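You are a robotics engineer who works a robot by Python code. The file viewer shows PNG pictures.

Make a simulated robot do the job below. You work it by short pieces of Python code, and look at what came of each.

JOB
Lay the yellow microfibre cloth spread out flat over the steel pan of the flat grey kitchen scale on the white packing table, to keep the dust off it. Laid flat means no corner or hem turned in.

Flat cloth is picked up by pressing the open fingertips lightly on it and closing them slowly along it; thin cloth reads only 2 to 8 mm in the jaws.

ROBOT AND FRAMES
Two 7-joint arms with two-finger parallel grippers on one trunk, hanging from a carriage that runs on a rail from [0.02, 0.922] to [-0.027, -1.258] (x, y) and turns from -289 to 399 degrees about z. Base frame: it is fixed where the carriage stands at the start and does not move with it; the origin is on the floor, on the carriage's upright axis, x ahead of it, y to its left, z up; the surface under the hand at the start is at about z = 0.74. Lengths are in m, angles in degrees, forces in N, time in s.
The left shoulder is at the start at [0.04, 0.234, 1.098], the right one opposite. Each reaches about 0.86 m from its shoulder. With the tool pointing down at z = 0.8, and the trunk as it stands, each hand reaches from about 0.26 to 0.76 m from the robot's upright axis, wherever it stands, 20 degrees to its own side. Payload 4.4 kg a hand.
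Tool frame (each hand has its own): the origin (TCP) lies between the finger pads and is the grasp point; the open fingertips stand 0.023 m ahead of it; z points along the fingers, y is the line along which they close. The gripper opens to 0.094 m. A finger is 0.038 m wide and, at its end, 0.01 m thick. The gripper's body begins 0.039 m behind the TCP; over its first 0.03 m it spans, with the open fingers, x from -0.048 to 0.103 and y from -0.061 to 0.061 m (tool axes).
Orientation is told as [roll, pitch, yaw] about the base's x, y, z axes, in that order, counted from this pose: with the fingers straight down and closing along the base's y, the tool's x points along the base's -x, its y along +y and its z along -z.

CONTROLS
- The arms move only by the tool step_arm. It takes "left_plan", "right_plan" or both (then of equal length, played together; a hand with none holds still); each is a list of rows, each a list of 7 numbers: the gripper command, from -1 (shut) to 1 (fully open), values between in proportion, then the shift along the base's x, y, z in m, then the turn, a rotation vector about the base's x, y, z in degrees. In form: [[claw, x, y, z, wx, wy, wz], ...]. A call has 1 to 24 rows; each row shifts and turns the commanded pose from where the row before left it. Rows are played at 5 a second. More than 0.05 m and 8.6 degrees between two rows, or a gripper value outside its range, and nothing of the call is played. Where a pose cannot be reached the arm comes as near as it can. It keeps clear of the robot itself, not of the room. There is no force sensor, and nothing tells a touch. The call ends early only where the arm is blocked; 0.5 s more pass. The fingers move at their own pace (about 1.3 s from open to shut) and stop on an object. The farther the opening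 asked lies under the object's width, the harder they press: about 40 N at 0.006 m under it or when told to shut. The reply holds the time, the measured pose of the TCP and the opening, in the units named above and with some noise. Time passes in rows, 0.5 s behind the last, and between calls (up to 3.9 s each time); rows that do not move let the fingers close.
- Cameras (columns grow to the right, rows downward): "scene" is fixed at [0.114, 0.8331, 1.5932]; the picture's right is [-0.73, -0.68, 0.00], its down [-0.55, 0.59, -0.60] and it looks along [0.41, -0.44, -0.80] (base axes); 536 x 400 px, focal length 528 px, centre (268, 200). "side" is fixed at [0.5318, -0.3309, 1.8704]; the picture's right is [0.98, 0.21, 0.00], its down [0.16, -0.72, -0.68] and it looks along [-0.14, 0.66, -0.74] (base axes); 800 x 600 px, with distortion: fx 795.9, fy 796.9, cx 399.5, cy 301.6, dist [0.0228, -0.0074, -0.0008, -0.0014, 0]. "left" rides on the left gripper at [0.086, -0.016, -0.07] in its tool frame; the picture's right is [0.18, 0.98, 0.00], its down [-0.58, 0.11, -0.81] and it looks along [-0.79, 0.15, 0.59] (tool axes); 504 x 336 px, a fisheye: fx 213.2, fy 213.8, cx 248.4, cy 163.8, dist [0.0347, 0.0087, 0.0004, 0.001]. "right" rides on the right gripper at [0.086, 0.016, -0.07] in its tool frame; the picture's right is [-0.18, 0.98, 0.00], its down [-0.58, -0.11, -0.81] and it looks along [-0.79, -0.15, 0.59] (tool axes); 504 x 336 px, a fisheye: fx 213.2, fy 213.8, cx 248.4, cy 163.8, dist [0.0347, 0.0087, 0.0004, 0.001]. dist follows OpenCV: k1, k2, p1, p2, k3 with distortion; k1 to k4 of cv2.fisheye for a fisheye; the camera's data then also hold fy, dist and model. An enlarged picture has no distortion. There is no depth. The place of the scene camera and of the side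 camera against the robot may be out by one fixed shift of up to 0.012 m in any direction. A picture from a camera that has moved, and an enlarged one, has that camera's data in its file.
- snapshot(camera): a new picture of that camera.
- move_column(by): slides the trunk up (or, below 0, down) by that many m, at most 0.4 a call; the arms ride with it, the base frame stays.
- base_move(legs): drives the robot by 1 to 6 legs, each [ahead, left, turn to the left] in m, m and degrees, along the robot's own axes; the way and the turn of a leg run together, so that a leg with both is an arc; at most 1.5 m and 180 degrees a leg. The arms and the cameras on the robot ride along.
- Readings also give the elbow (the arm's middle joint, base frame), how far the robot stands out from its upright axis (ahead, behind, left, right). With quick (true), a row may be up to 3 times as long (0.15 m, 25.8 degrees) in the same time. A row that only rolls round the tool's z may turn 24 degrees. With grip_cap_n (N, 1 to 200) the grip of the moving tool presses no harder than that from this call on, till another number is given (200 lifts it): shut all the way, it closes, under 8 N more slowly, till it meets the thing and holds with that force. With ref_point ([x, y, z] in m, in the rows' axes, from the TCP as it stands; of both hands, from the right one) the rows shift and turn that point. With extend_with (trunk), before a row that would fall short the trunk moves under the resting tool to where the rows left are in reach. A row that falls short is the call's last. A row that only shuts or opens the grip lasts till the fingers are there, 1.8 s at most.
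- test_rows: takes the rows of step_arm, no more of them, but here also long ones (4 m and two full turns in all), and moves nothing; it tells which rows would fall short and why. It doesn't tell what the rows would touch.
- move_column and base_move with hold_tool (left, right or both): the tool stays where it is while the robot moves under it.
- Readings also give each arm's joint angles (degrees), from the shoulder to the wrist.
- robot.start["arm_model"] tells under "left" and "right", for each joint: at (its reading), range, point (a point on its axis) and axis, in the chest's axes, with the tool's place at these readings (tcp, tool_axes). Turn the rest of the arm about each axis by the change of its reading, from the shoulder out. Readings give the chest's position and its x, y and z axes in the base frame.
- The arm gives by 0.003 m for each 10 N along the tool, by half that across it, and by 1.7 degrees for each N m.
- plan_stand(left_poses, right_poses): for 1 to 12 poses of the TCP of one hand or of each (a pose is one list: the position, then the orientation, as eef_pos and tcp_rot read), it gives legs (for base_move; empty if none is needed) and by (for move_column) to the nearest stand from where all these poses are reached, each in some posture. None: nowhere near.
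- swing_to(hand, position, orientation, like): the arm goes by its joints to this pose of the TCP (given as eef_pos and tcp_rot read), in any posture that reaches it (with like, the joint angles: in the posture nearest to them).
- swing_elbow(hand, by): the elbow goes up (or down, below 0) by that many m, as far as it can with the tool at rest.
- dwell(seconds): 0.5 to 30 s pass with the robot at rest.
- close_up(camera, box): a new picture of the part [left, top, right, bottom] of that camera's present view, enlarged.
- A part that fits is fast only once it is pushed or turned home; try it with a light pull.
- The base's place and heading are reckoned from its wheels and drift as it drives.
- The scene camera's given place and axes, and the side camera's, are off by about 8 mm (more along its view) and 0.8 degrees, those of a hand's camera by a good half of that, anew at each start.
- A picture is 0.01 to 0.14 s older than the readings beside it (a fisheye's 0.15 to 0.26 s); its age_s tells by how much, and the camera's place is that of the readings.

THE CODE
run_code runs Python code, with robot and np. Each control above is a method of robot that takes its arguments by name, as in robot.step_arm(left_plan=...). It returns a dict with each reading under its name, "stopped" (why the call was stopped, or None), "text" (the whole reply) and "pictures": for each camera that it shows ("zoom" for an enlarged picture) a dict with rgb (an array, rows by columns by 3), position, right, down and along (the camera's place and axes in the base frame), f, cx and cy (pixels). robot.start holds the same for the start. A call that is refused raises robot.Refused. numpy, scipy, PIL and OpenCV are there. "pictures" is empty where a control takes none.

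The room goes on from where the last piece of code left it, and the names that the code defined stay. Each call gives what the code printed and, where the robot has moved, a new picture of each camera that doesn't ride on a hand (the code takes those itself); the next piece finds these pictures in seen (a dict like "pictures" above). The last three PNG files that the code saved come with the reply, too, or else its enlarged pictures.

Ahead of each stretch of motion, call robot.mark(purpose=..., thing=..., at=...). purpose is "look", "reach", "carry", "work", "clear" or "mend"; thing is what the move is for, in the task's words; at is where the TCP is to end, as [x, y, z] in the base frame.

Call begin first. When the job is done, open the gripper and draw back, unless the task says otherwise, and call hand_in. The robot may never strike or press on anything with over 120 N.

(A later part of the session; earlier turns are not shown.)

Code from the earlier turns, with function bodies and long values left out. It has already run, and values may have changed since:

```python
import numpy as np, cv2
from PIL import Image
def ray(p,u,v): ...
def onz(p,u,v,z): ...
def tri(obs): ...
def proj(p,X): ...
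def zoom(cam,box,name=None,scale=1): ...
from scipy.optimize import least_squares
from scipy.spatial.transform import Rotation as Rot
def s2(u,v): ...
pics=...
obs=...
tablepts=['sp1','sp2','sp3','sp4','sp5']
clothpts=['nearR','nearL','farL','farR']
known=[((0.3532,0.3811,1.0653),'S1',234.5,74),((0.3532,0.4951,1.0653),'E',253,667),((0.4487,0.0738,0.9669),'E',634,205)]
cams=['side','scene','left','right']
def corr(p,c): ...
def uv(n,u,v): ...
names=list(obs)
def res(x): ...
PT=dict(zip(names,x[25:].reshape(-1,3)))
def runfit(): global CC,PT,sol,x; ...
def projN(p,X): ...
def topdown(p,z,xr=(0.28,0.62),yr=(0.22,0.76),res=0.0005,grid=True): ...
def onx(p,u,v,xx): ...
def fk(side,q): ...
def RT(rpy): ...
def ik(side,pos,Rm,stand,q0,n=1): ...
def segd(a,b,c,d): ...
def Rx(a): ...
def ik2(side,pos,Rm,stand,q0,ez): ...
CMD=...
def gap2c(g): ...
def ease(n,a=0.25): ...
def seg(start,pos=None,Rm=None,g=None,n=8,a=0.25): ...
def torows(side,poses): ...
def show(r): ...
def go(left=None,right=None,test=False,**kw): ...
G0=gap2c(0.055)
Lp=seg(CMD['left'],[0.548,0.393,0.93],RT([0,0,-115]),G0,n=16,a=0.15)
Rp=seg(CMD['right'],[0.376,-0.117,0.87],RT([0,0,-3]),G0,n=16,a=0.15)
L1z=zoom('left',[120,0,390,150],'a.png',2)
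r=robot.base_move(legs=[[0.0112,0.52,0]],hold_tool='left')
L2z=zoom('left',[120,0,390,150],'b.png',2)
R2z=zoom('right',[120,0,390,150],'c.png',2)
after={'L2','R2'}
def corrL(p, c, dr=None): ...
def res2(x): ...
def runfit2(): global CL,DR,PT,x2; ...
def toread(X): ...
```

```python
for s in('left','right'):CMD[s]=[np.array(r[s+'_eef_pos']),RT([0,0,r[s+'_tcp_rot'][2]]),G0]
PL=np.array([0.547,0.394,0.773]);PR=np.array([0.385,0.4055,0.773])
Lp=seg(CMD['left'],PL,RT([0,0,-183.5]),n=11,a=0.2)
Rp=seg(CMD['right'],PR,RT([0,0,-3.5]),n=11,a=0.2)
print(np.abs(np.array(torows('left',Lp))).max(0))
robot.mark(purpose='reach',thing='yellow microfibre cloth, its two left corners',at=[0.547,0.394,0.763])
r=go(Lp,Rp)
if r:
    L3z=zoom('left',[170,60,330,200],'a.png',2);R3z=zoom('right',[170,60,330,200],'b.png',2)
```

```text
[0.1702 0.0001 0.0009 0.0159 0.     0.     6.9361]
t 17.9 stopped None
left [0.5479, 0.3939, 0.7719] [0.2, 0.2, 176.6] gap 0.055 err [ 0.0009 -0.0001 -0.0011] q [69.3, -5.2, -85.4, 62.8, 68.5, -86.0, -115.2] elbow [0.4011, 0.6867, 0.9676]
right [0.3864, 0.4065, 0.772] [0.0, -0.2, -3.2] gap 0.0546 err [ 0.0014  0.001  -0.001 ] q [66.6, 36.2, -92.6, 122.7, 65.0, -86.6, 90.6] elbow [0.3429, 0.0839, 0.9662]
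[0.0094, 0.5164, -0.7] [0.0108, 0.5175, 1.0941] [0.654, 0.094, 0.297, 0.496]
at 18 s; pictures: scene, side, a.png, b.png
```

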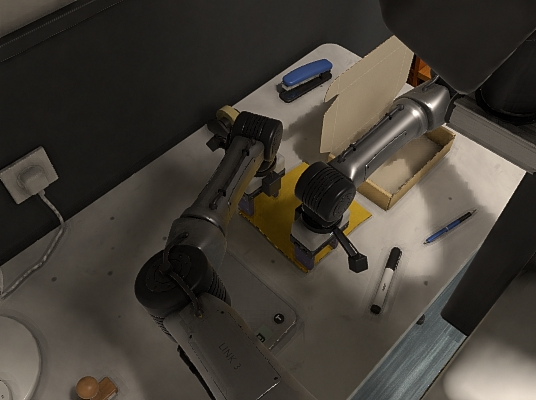

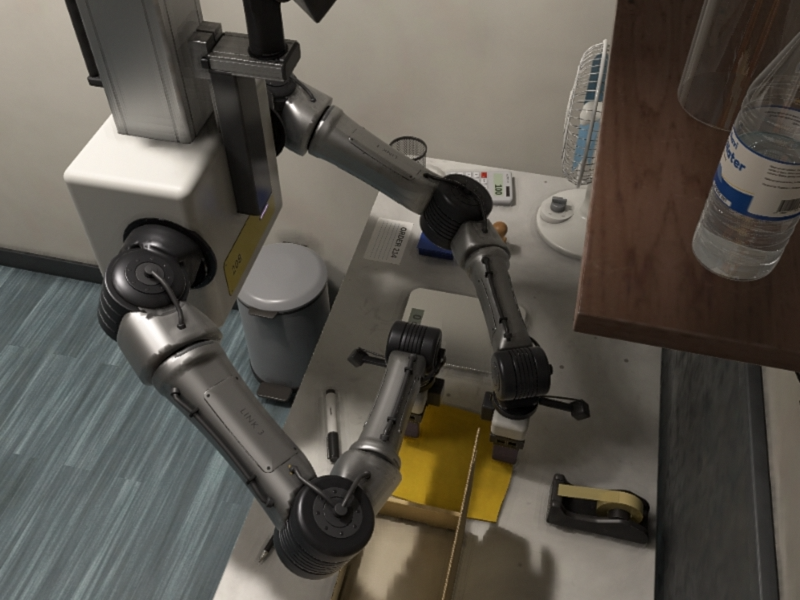

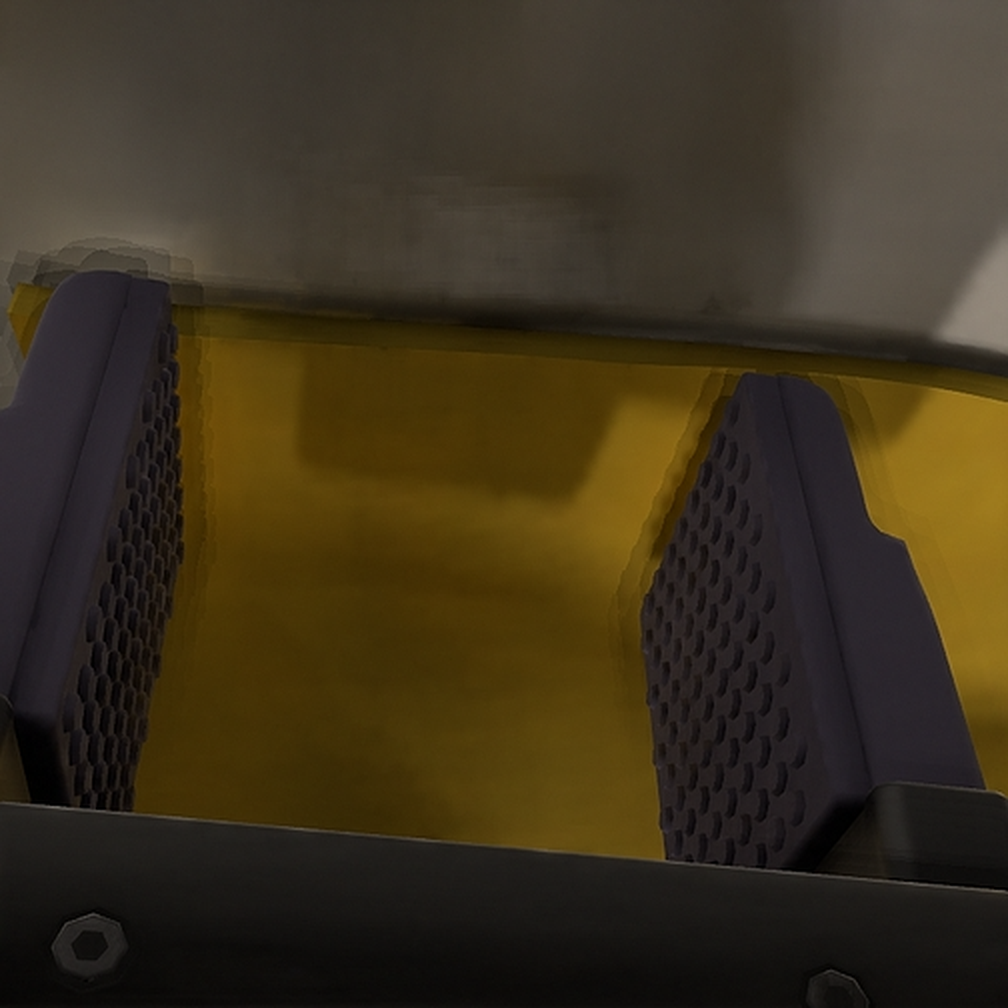

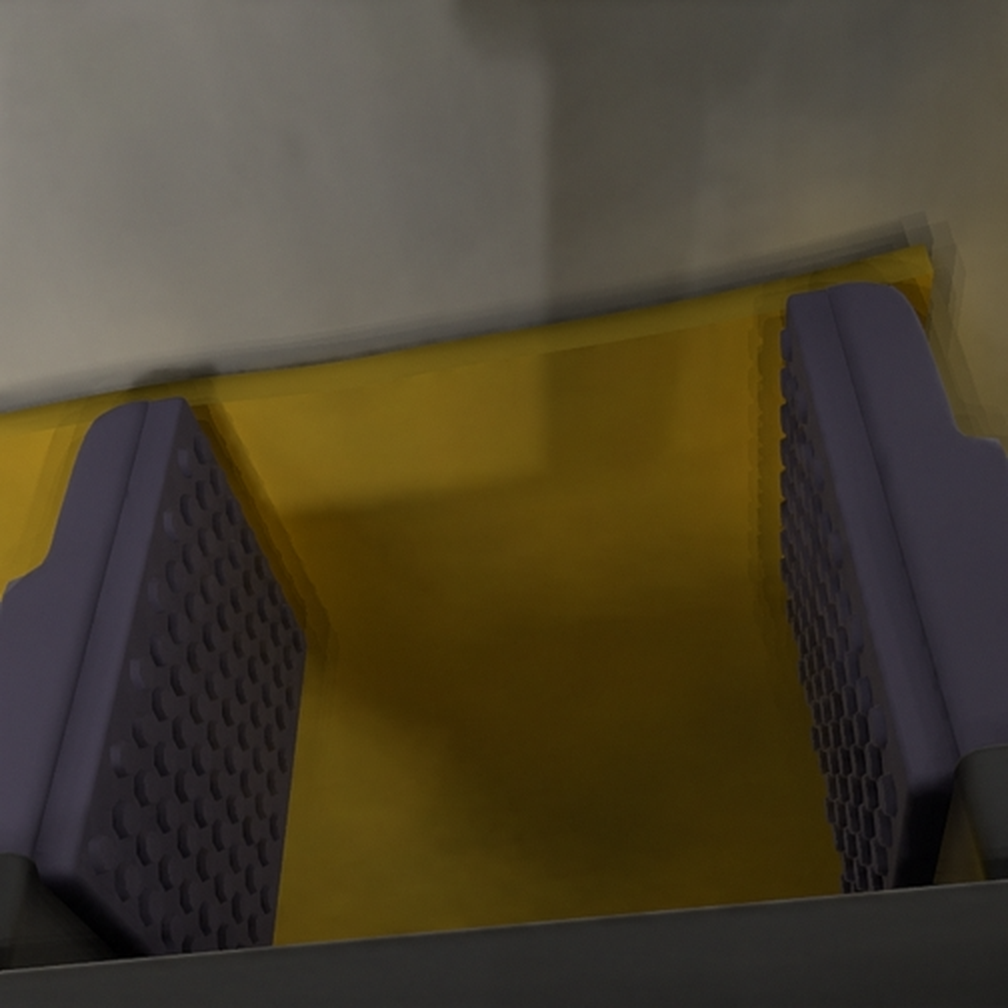

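```python
def tool(r,s):return np.array(r[s+'_eef_pos']),RT(r[s+'_tcp_rot'])
for s,p,pts in(('left',L3z,dict(bot=(18,284),top=(8,312))),('right',R3z,dict(bot=(927,246),top=(935,275)))):
    pc=corrL(p,CL[s]);t,Rm=tool(r,s)
    for yy in(-0.0275,0.0275):
        print(s,'tip',(proj(pc,t+Rm@[0.019,yy,0.023])+.5)*2,(proj(pc,t+Rm@[-0.019,yy,0.023])+.5)*2,'raw',(proj(p,t+Rm@[0.019,yy,0.023])+.5)*2)
    for k,(u,v) in pts.items():print(k,[onz(pc,*s2(u,v),z) for z in(0.738,0.742)])
pics.update(L3=(L3z,'left',2),R3=(R3z,'right',2));after|={'L3','R3'}
obs['farL']+=[('L3',10,305)];obs['nearL']+=[('R3',933,268)]
tL,RL=tool(r,'left');tR,RR=tool(r,'right')
runfit2()
```

```text
left tip [171.5668 287.9523] [183.3809 567.325 ] raw [225.1548 300.5829]
left tip [733.9867 373.5398] [631.577  620.6382] raw [804.8533 393.5707]
bot [array([0.5597, 0.4381, 0.738 ]), array([0.5625, 0.4367, 0.742 ])]
top [array([0.5561, 0.4398, 0.738 ]), array([0.5591, 0.4383, 0.742 ])]
right tip [190.7437 397.5119] [316.5815 650.6442] raw [174.6526 385.0022]
right tip [784.4295 296.8825] [785.0188 588.8385] raw [759.404  290.4426]
bot [array([0.3749, 0.4495, 0.738 ]), array([0.3721, 0.4485, 0.742 ])]
top [array([0.3783, 0.4503, 0.738 ]), array([0.3753, 0.4494, 0.742 ])]
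cost 45.87653994303791 zt 0.7377287125212901 0.0021667669959980914 drift [0.0007 0.    ] -0.03212831566725917
side [-0.0025  0.0071  0.0009] [-0.2725 -0.2637 -0.117 ]
scene [-0.0006  0.0038 -0.0038] [-0.3412  0.0555  0.0518]
left [ 0.0055  0.0038 -0.0042] [0.0791 0.012  0.5218]
right [-0.0007 -0.0043  0.0002] [-0.5979 -0.3414  0.2832]
nearR [0.3622 0.2649 0.7403] read [0.3617 0.265  0.7403] [('R2', [-0.2, -0.4])]
nearL [0.3732 0.45   0.7412] read [0.3725 0.4502 0.7412] [('R2', [-1.4, 1.5]), ('R3', [0.5, -1.0])]
farL [0.5592 0.4381 0.7413] read [0.5585 0.4384 0.7413] [('L1', [-0.3, -0.6]), ('L2', [0.7, -1.4]), ('L3', [-0.1, 0.4])]
farR [0.5487 0.2527 0.7412] read [0.5482 0.253  0.7412] [('L1', [1.1, -0.8]), ('L2', [2.1, -0.1])]
sp1 [0.4354 0.4729 0.7376] read [0.4347 0.4731 0.7376] [('L1', [-0.5, 1.0]), ('L2', [0.3, 0.5]), ('R2', [-0.9, 1.6])]
sp2 [0.6217 0.5762 0.7377] read [0.6209 0.5765 0.7377] [('R2', [-1.0, 0.6])]
sp3 [0.2713 0.1226 0.7377] read [0.2708 0.1227 0.7377] []
sp4 [ 0.4621 -0.0691  0.7377] read [ 0.4617 -0.0689  0.7377] []
sp5 [0.7329 0.6149 0.7377] read [0.7322 0.6153 0.7377] []
T [0.3459 0.5548 0.7574] read [0.3452 0.5549 0.7574] []
at 18 s; pictures: none, as the robot has not moved
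```

```python
Lp=seg(CMD['left'],[0.5465,0.394,0.7635],n=3,a=0)
Rp=seg(CMD['right'],[0.3842,0.4048,0.7635],n=3,a=0)
r=go(Lp,Rp)
if r:
    L4z=zoom('left',[150,50,350,210],'a.png',2);R4z=zoom('right',[150,50,350,210],'b.png',2)
```

```text
t 18.8 stopped None
left [0.5474, 0.3928, 0.7667] [0.2, 0.3, 176.6] gap 0.055 err [ 0.0009 -0.0012  0.0032] q [68.7, -5.4, -85.6, 62.4, 68.1, -85.5, -115.3] elbow [0.3978, 0.6839, 0.9633]
right [0.3848, 0.4067, 0.7665] [0.1, -0.2, -3.2] gap 0.0546 err [0.0006 0.0019 0.003 ] q [65.9, 36.4, -93.0, 122.5, 64.1, -86.1, 90.4] elbow [0.337, 0.0849, 0.9666]
[0.0094, 0.5164, -0.7] [0.0107, 0.5172, 1.095] [0.653, 0.094, 0.297, 0.497]
at 19 s; pictures: scene, side, a.png, b.png
```

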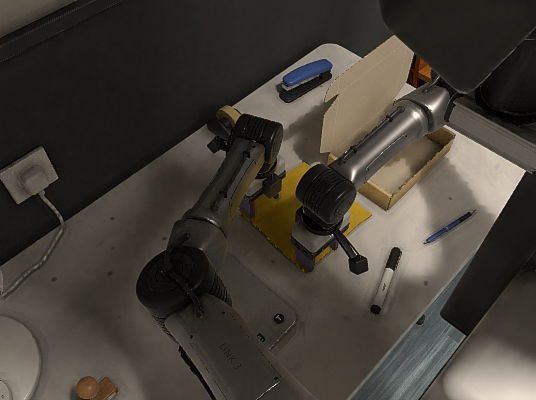

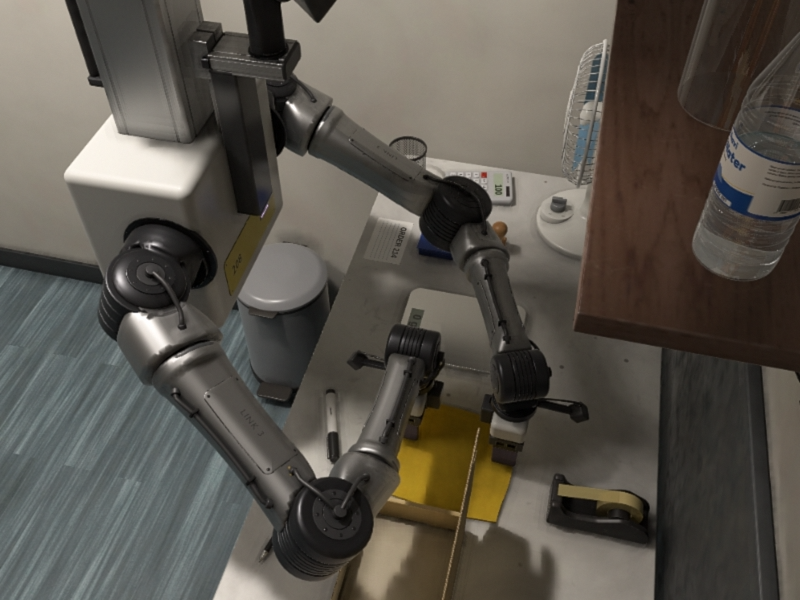

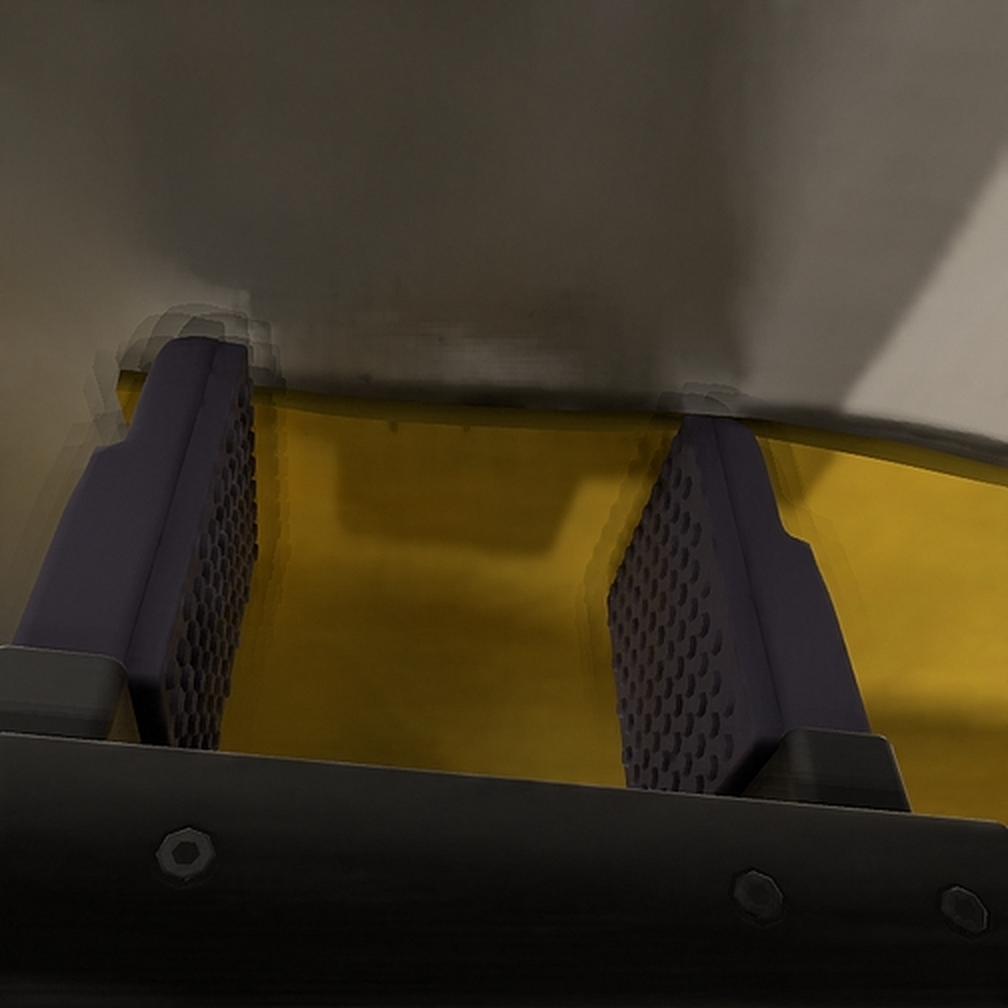

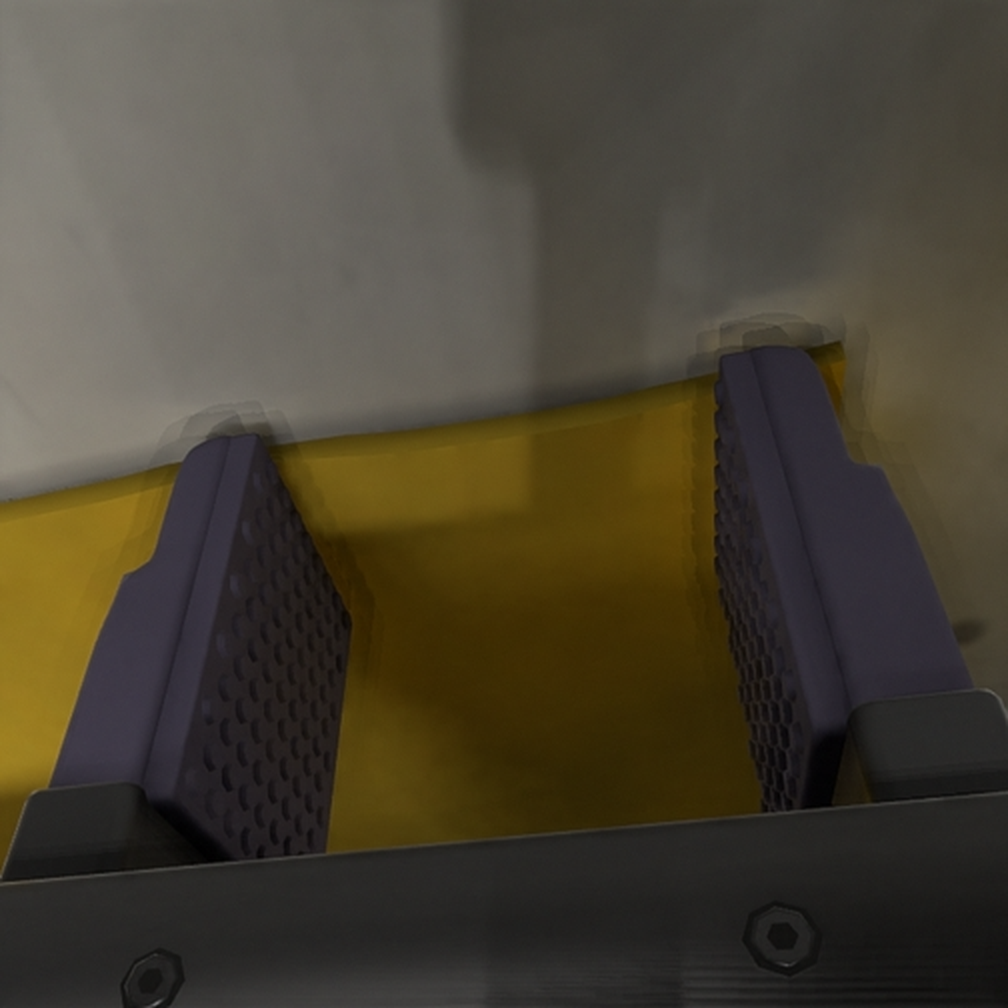

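```python
def closing(s):
    p,Rm,g=CMD[s];return [[p+[0,0,0.0012],Rm,g+(-1-g)*min(1,(i+1)/12)] for i in range(14)]
r=go(closing('left'),closing('right'))
if r:
    L5z=zoom('left',[150,50,350,210],'a.png',2);R5z=zoom('right',[150,50,350,210],'b.png',2);zoom('side',[370,370,540,530],'c.png')
```

```text
t 29.2 stopped None
left [0.5472, 0.3928, 0.7671] [0.3, 0.1, 176.4] gap 0.0077 err [ 0.0007 -0.0012  0.0024] q [68.8, -5.2, -85.4, 62.6, 68.2, -85.6, -115.5] elbow [0.3992, 0.6838, 0.9617]
right [0.3849, 0.4065, 0.7668] [0.2, -0.3, -3.4] gap 0.008 err [0.0007 0.0017 0.0021] q [66.7, 36.4, -93.7, 122.7, 64.4, -85.4, 90.9] elbow [0.3434, 0.086, 0.967]
[0.0094, 0.5164, -0.7] [0.0114, 0.5179, 1.0943] [0.653, 0.094, 0.297, 0.498]
at 29 s; pictures: scene, side, a.png, b.png, c.png
```

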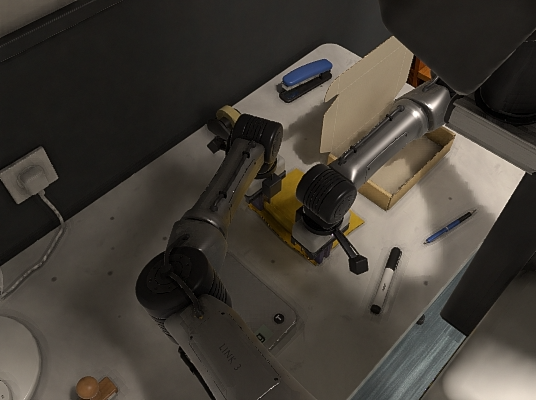

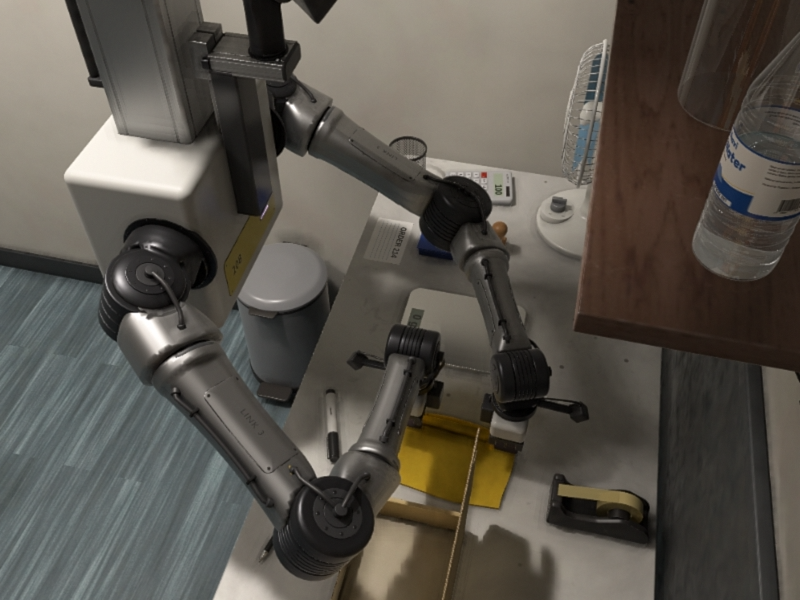

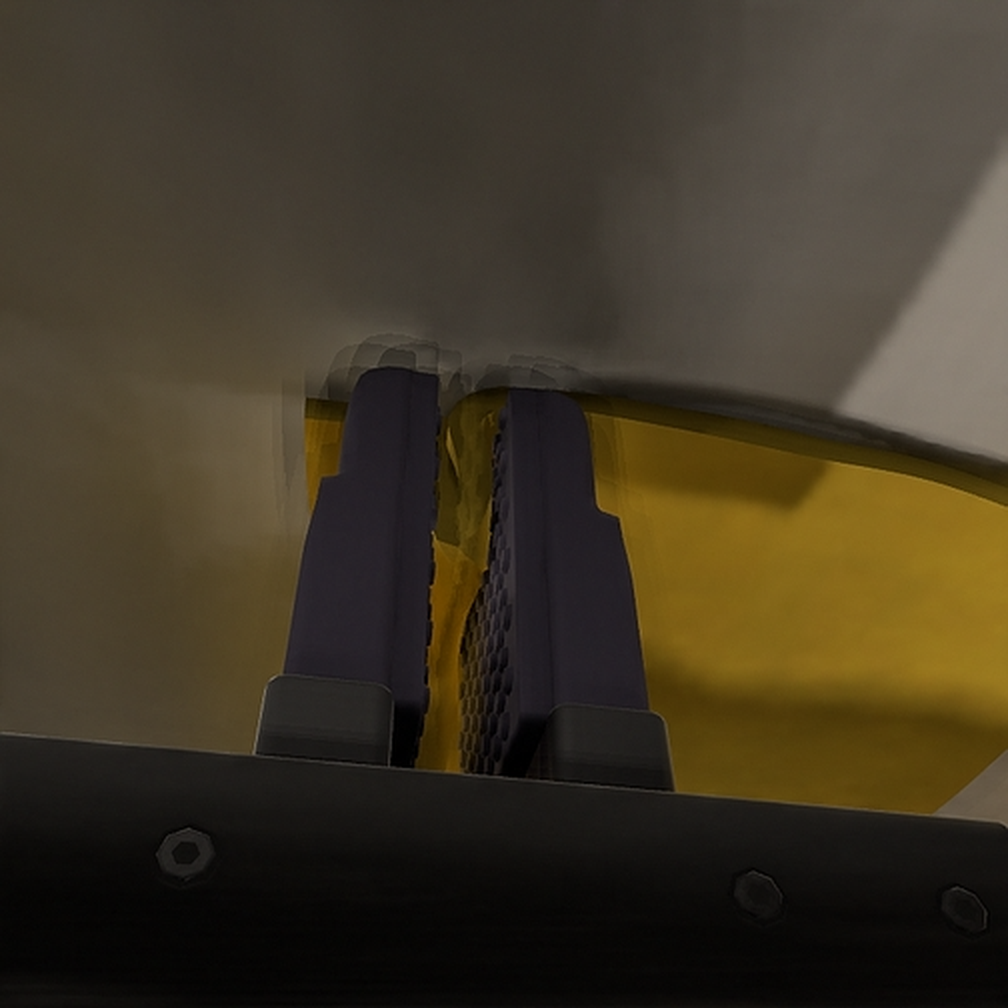

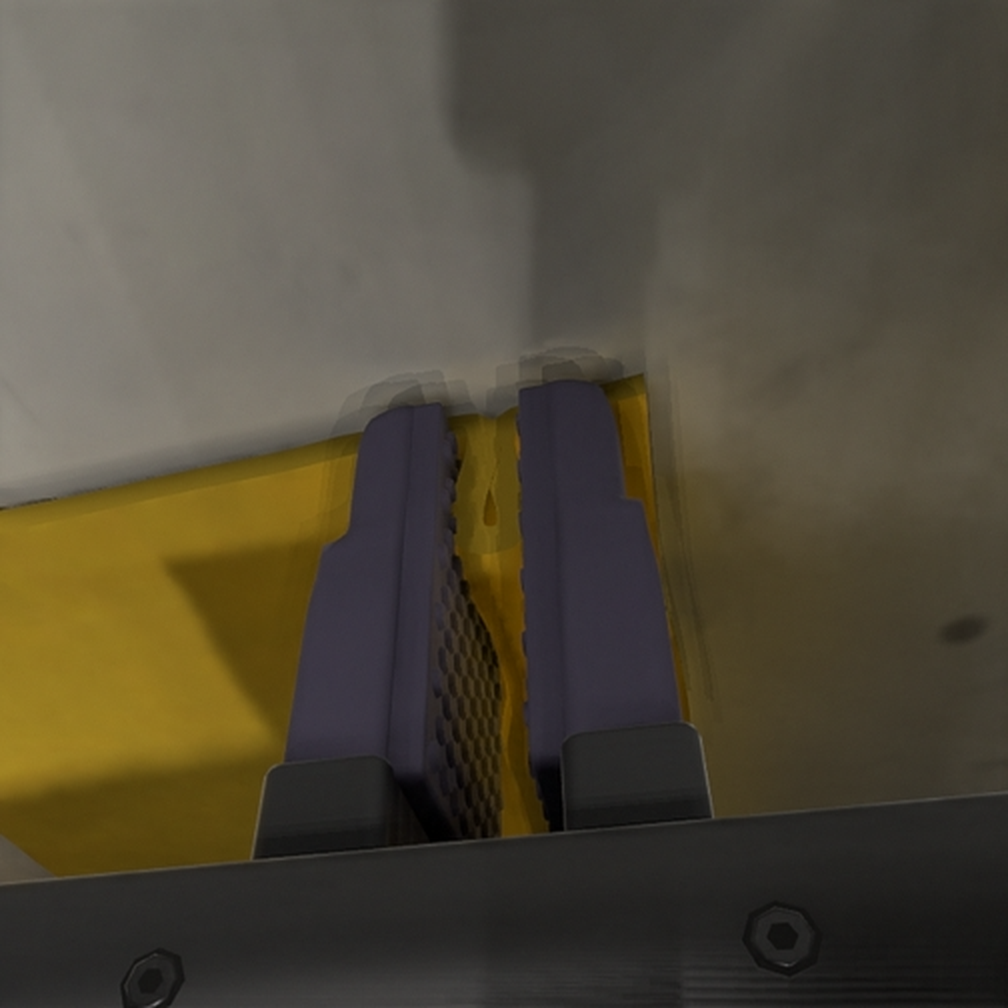

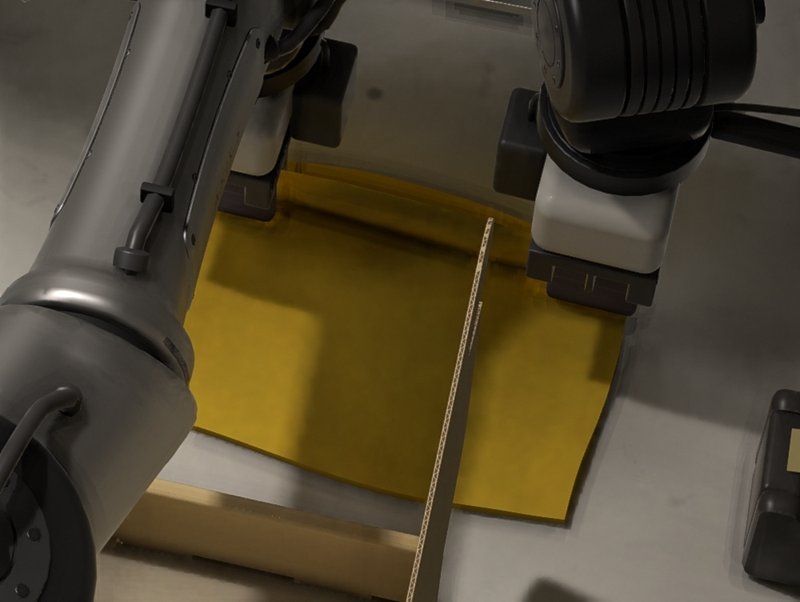

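```python
tip0={s:CMD[s][0]+CMD[s][1]@[0,0,0.023] for s in('left','right')};Rg0={s:CMD[s][1].copy() for s in('left','right')}
mid0=(tip0['left']+tip0['right'])/2;print(mid0)
def pair(mid,dyaw,tilt,g):
    Rz=Rot.from_euler('z',dyaw,degrees=True).as_matrix();out={}
    for s in('left','right'):
        Rm=Rx(tilt)@Rz@Rg0[s];t=np.array(mid)+Rz@(tip0[s]-mid0);out[s]=[t-Rm@[0,0,0.023],Rm,g]
    return out
def play(lst,**kw):return go([p['left'] for p in lst],[p['right'] for p in lst],**kw)
sm=lambda t:(lambda u:u*u*(3-2*u))(np.clip(t,0,1))
N=20;lst=[]
XM=0.4492
for i,s in enumerate(ease(N,0.3)):
    t=(i+1)/N
    lst.append(pair([mid0[0]+(XM-mid0[0])*sm(s*1.8),mid0[1]+(0.595-mid0[1])*s,mid0[2]+(0.801-mid0[2])*sm((t+0.03)/0.42)],2.5*sm(s*1.8),20*sm((s-0.25)/0.75),-1))
print(np.array([p['left'][0] for p in lst]))
robot.mark(purpose='carry',thing='yellow microfibre cloth onto the pan of the kitchen scale',at=[0.531,0.628,0.785])
r=play(lst)
if r:
    L6z=zoom('left',[130,30,400,210],'a.png',2);R6z=zoom('right',[100,30,370,210],'b.png',2);S6=zoom('side',[370,270,540,430],'c.png')
```

```text
[0.4653 0.3994 0.7417]
[[0.5464 0.3979 0.7703]
 [0.5461 0.4039 0.7782]
 [0.5454 0.4119 0.788 ]
 [0.544  0.4219 0.7986]
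 [0.5418 0.4342 0.8086]
 [0.5393 0.4465 0.817 ]
 [0.5367 0.4586 0.8225]
 [0.5343 0.4704 0.824 ]
 [0.5323 0.4819 0.824 ]
 [0.531  0.4932 0.8239]
 [0.5305 0.5041 0.8238]
 [0.5305 0.5149 0.8237]
 [0.5305 0.5257 0.8235]
 [0.5305 0.5365 0.8233]
 [0.5305 0.5475 0.8231]
 [0.5305 0.5586 0.8229]
 [0.5305 0.568  0.8227]
 [0.5305 0.5756 0.8226]
 [0.5305 0.5814 0.8226]
 [0.5305 0.5853 0.8226]]
t 33.7 stopped None
left [0.5304, 0.5853, 0.822] [-19.6, -0.3, 178.7] gap 0.0076 err [-0.0001  0.     -0.0006] q [78.7, 17.6, -94.1, 90.2, 73.6, -101.4, -107.3] elbow [0.4129, 0.8336, 1.0246]
right [0.3685, 0.5906, 0.8227] [19.7, 0.3, -1.0] gap 0.0075 err [0.0006 0.0016 0.0001] q [64.8, 15.5, -85.7, 116.5, 64.0, -78.7, 99.1] elbow [0.3835, 0.2103, 0.9438]
[0.0094, 0.5164, -0.7] [0.0113, 0.5179, 1.0971] [0.635, 0.094, 0.383, 0.367]
at 34 s; pictures: scene, side, a.png, b.png, c.png
```

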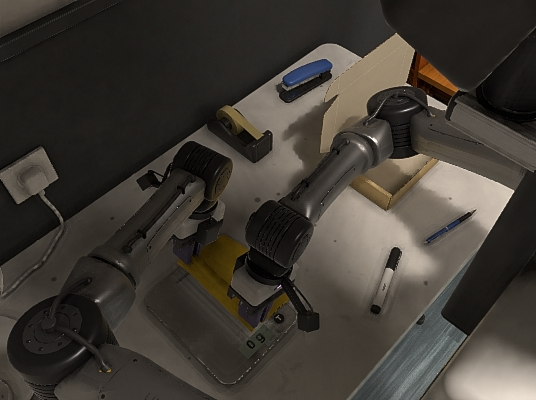

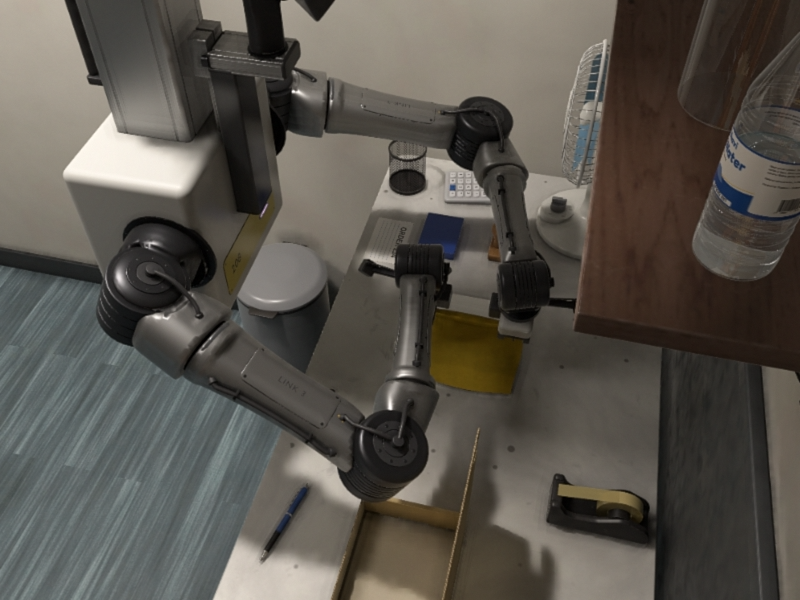

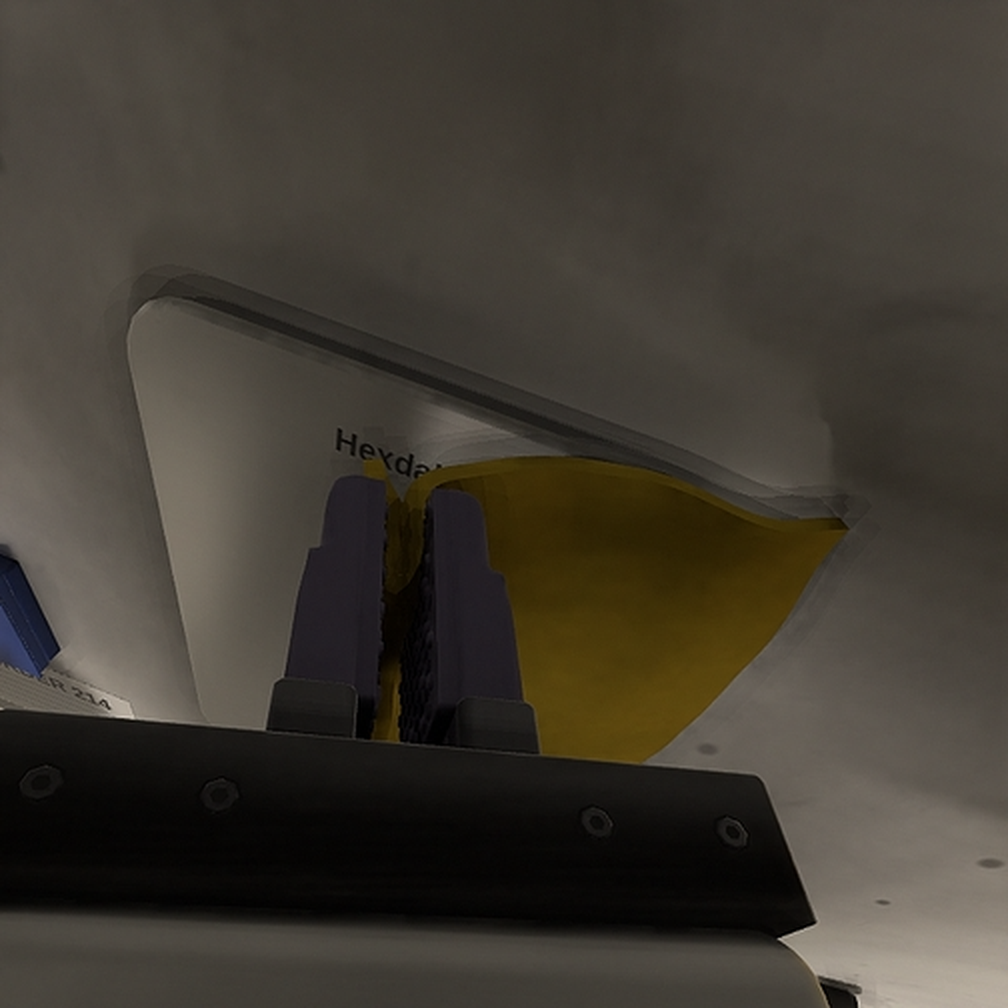

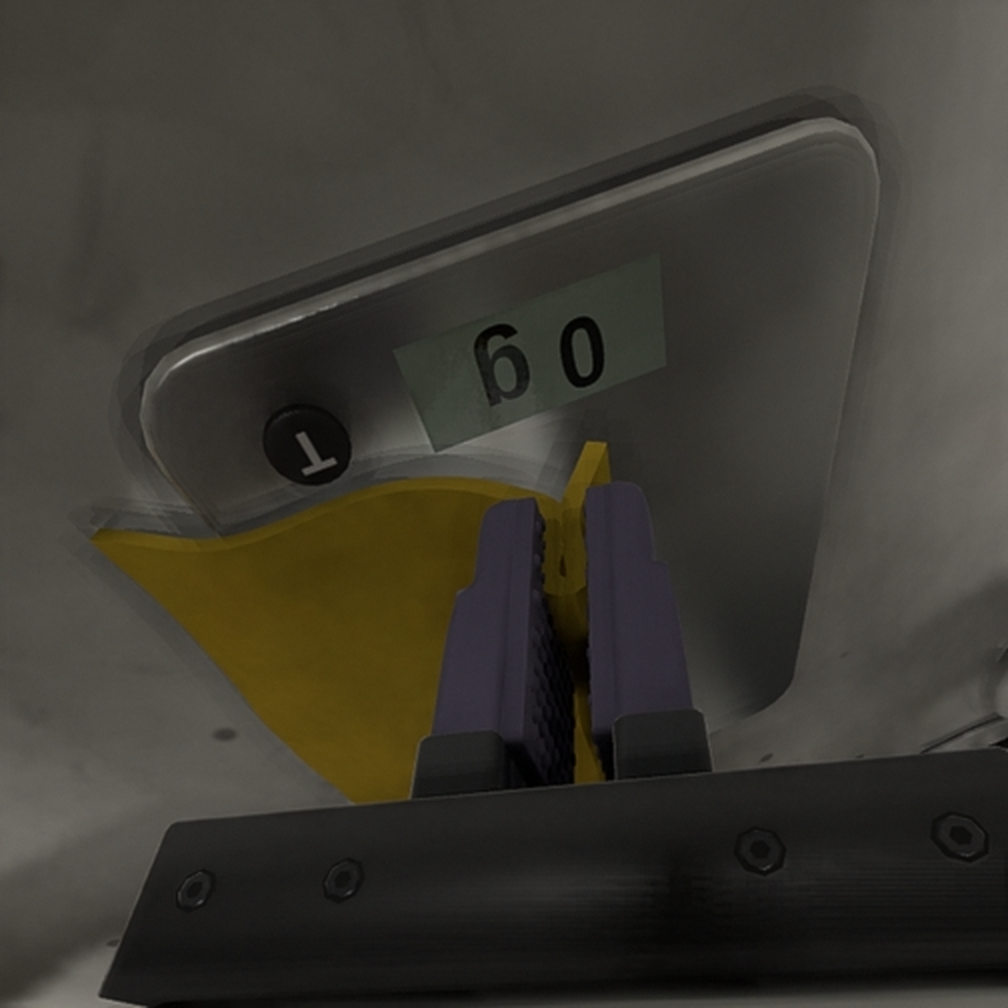

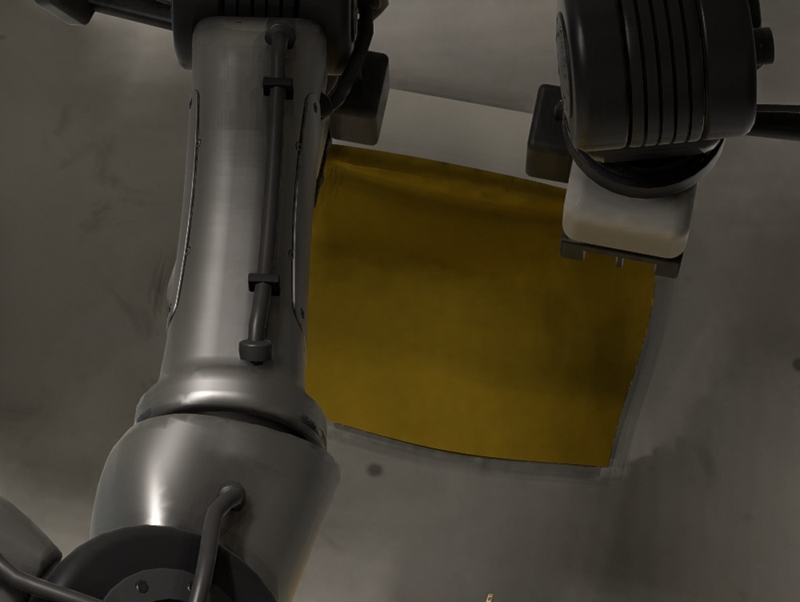

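```python
pics.update(L6=(L6z,'left',2),R6=(R6z,'right',2));after|={'L6','R6'}
obs['T']+=[('R6',307,446)];obs['d1']+=[('R6',393,349)];obs['d2']=[o for o in obs['d2'] if o[0]!='C']+[('R6',659,252)];obs['d3']+=[('R6',666,365)];obs['d4']+=[('R6',435,452)]
obs['sp1']+=[('R6',224,734),('L6',707,748)]
runfit2()
for n in('d1','d2','d3','d4'):print(n,PT[n])
Lc=corrL(L6z,CL['left'],DR);Rc=corrL(R6z,CL['right'],DR);Sc=corrL(S6,CL['side'])
print('far trailing',tri([(Lc,*s2(847,526)),(Sc,608,466)]))
print('near trailing',[onz(Rc,*s2(91,540),z) for z in(0.745,0.75,0.755)])
Image.fromarray(topdown(Rc,0.758,xr=(0.30,0.58),yr=(0.46,0.74),res=0.0003)).save('a.png')
Image.fromarray(topdown(Lc,0.758,xr=(0.30,0.58),yr=(0.46,0.74),res=0.0003)).save('b.png')
```

```text
cost 44.38083136860889 zt 0.7391907568149231 0.0017591005176966084 drift [0.0008 0.0013] -0.1696206307591676
side [-0.0032  0.009   0.0019] [-0.1667 -0.2296 -0.1374]
scene [-0.001   0.0052 -0.0037] [-0.221   0.0725  0.0292]
left [ 0.0053  0.0048 -0.0047] [0.0998 0.0666 0.4721]
right [-0.0012 -0.0025  0.0007] [-0.4697 -0.1894  0.1335]
nearR [0.3627 0.2649 0.7417] read [0.3627 0.2646 0.7417] [('R2', [-0.7, -0.9])]
nearL [0.3735 0.4497 0.7429] read [0.3729 0.4496 0.7429] [('R2', [-1.5, 1.4]), ('R3', [0.7, -1.6])]
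farL [0.559  0.4381 0.7426] read [0.5584 0.4384 0.7426] [('L1', [-0.3, -0.6]), ('L2', [0.9, -1.6]), ('L3', [-0.2, 0.5])]
farR [0.5485 0.2529 0.7426] read [0.5485 0.2532 0.7426] [('L1', [0.9, -0.7]), ('L2', [2.4, -0.2])]
sp1 [0.4353 0.4727 0.7391] read [0.4347 0.4727 0.7391] [('L1', [-0.5, 0.8]), ('L2', [0.6, 0.7]), ('R2', [-0.8, 1.3]), ('R6', [1.0, -0.6]), ('L6', [-0.3, 0.1])]
sp2 [0.6214 0.5761 0.7391] read [0.6204 0.5767 0.7391] [('R2', [-0.7, 0.9])]
sp3 [0.2718 0.1226 0.7392] read [0.2722 0.1221 0.7392] []
sp4 [ 0.4627 -0.0691  0.7392] read [ 0.4637 -0.069   0.7392] []
sp5 [0.7325 0.6149 0.7391] read [0.7315 0.6158 0.7391] []
T [0.3459 0.555  0.7583] read [0.345  0.5547 0.7583] [('R6', [-0.1, 0.6])]
d1 [0.3348 0.5804 0.7577]
d2 [0.3358 0.64   0.7581]
d3 [0.3594 0.6397 0.7578]
d4 [0.3586 0.58   0.7576]
far trailing (array([0.54  , 0.4934, 0.7445]), [0.0001, 0.0001])
near trailing [array([0.3535, 0.4965, 0.745 ]), array([0.3511, 0.4994, 0.75  ]), array([0.3487, 0.5023, 0.755 ])]
at 34 s; pictures: a.png, b.png
```

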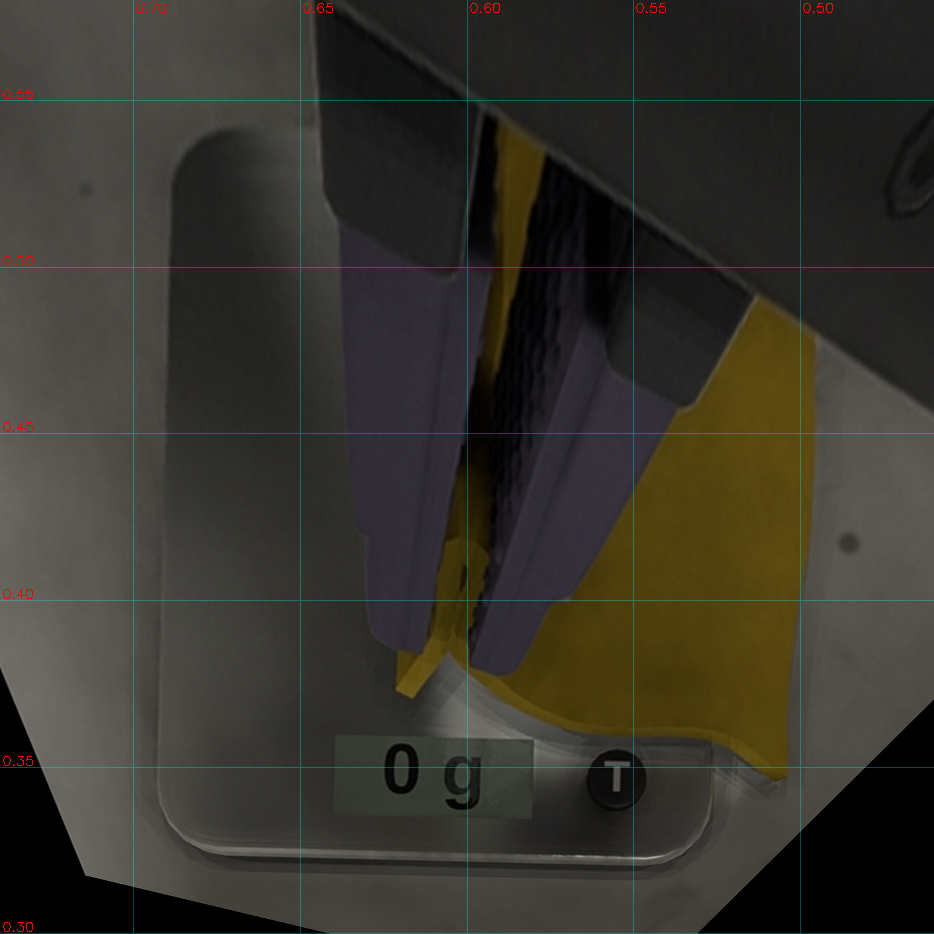

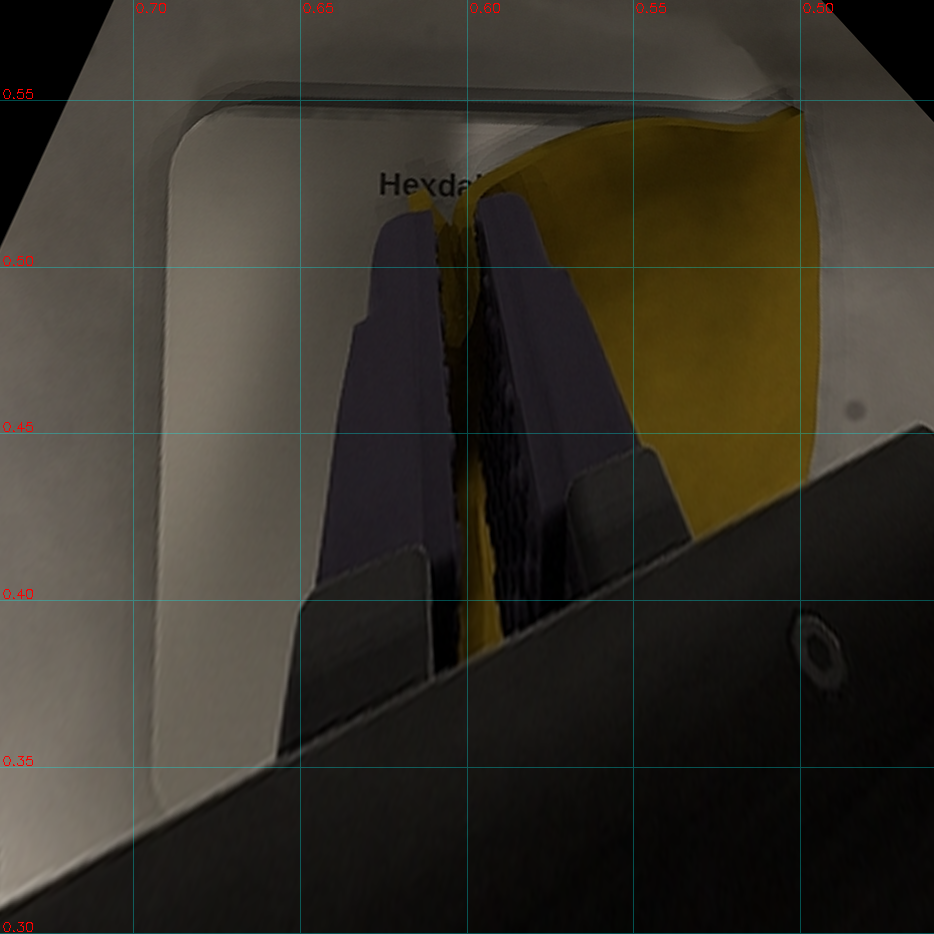

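```python
wp=[(0.600,0.7995,20.5),(0.608,0.7965,21.5),(0.617,0.7925,22.5),(0.625,0.788,23.5),(0.630,0.783,24),(0.632,0.778,24),(0.6315,0.773,22),(0.6305,0.769,18),(0.6295,0.7662,13),(0.629,0.764,8),(0.629,0.7625,3.5),(0.629,0.7615,0)]
lst=[pair([XM+0.001*min(1,(i+1)/4),y,z],2.5,t,-1) for i,(y,z,t) in enumerate(wp)]
r=play(lst)
if r:
    L7z=zoom('left',[130,30,400,210],'a.png',2);R7z=zoom('right',[100,30,370,210],'b.png',2);S7=zoom('side',[370,270,540,430],'c.png')
```

```text
t 36.6 stopped None
left [0.5321, 0.6276, 0.7856] [0.2, 0.5, 178.9] gap 0.0076 err [0.0006 0.0005 0.0011] q [72.2, 30.6, -89.4, 96.3, 73.4, -83.0, -114.1] elbow [0.3756, 0.9116, 0.9924]
right [0.3694, 0.6313, 0.7841] [-0.3, -0.4, -1.1] gap 0.0076 err [ 0.0005  0.0004 -0.0004] q [67.7, 0.8, -93.0, 100.9, 67.1, -91.3, 101.1] elbow [0.3954, 0.3071, 0.953]
[0.0094, 0.5164, -0.7] [0.0107, 0.5176, 1.0971] [0.635, 0.094, 0.464, 0.294]
at 37 s; pictures: scene, side, a.png, b.png, c.png
```

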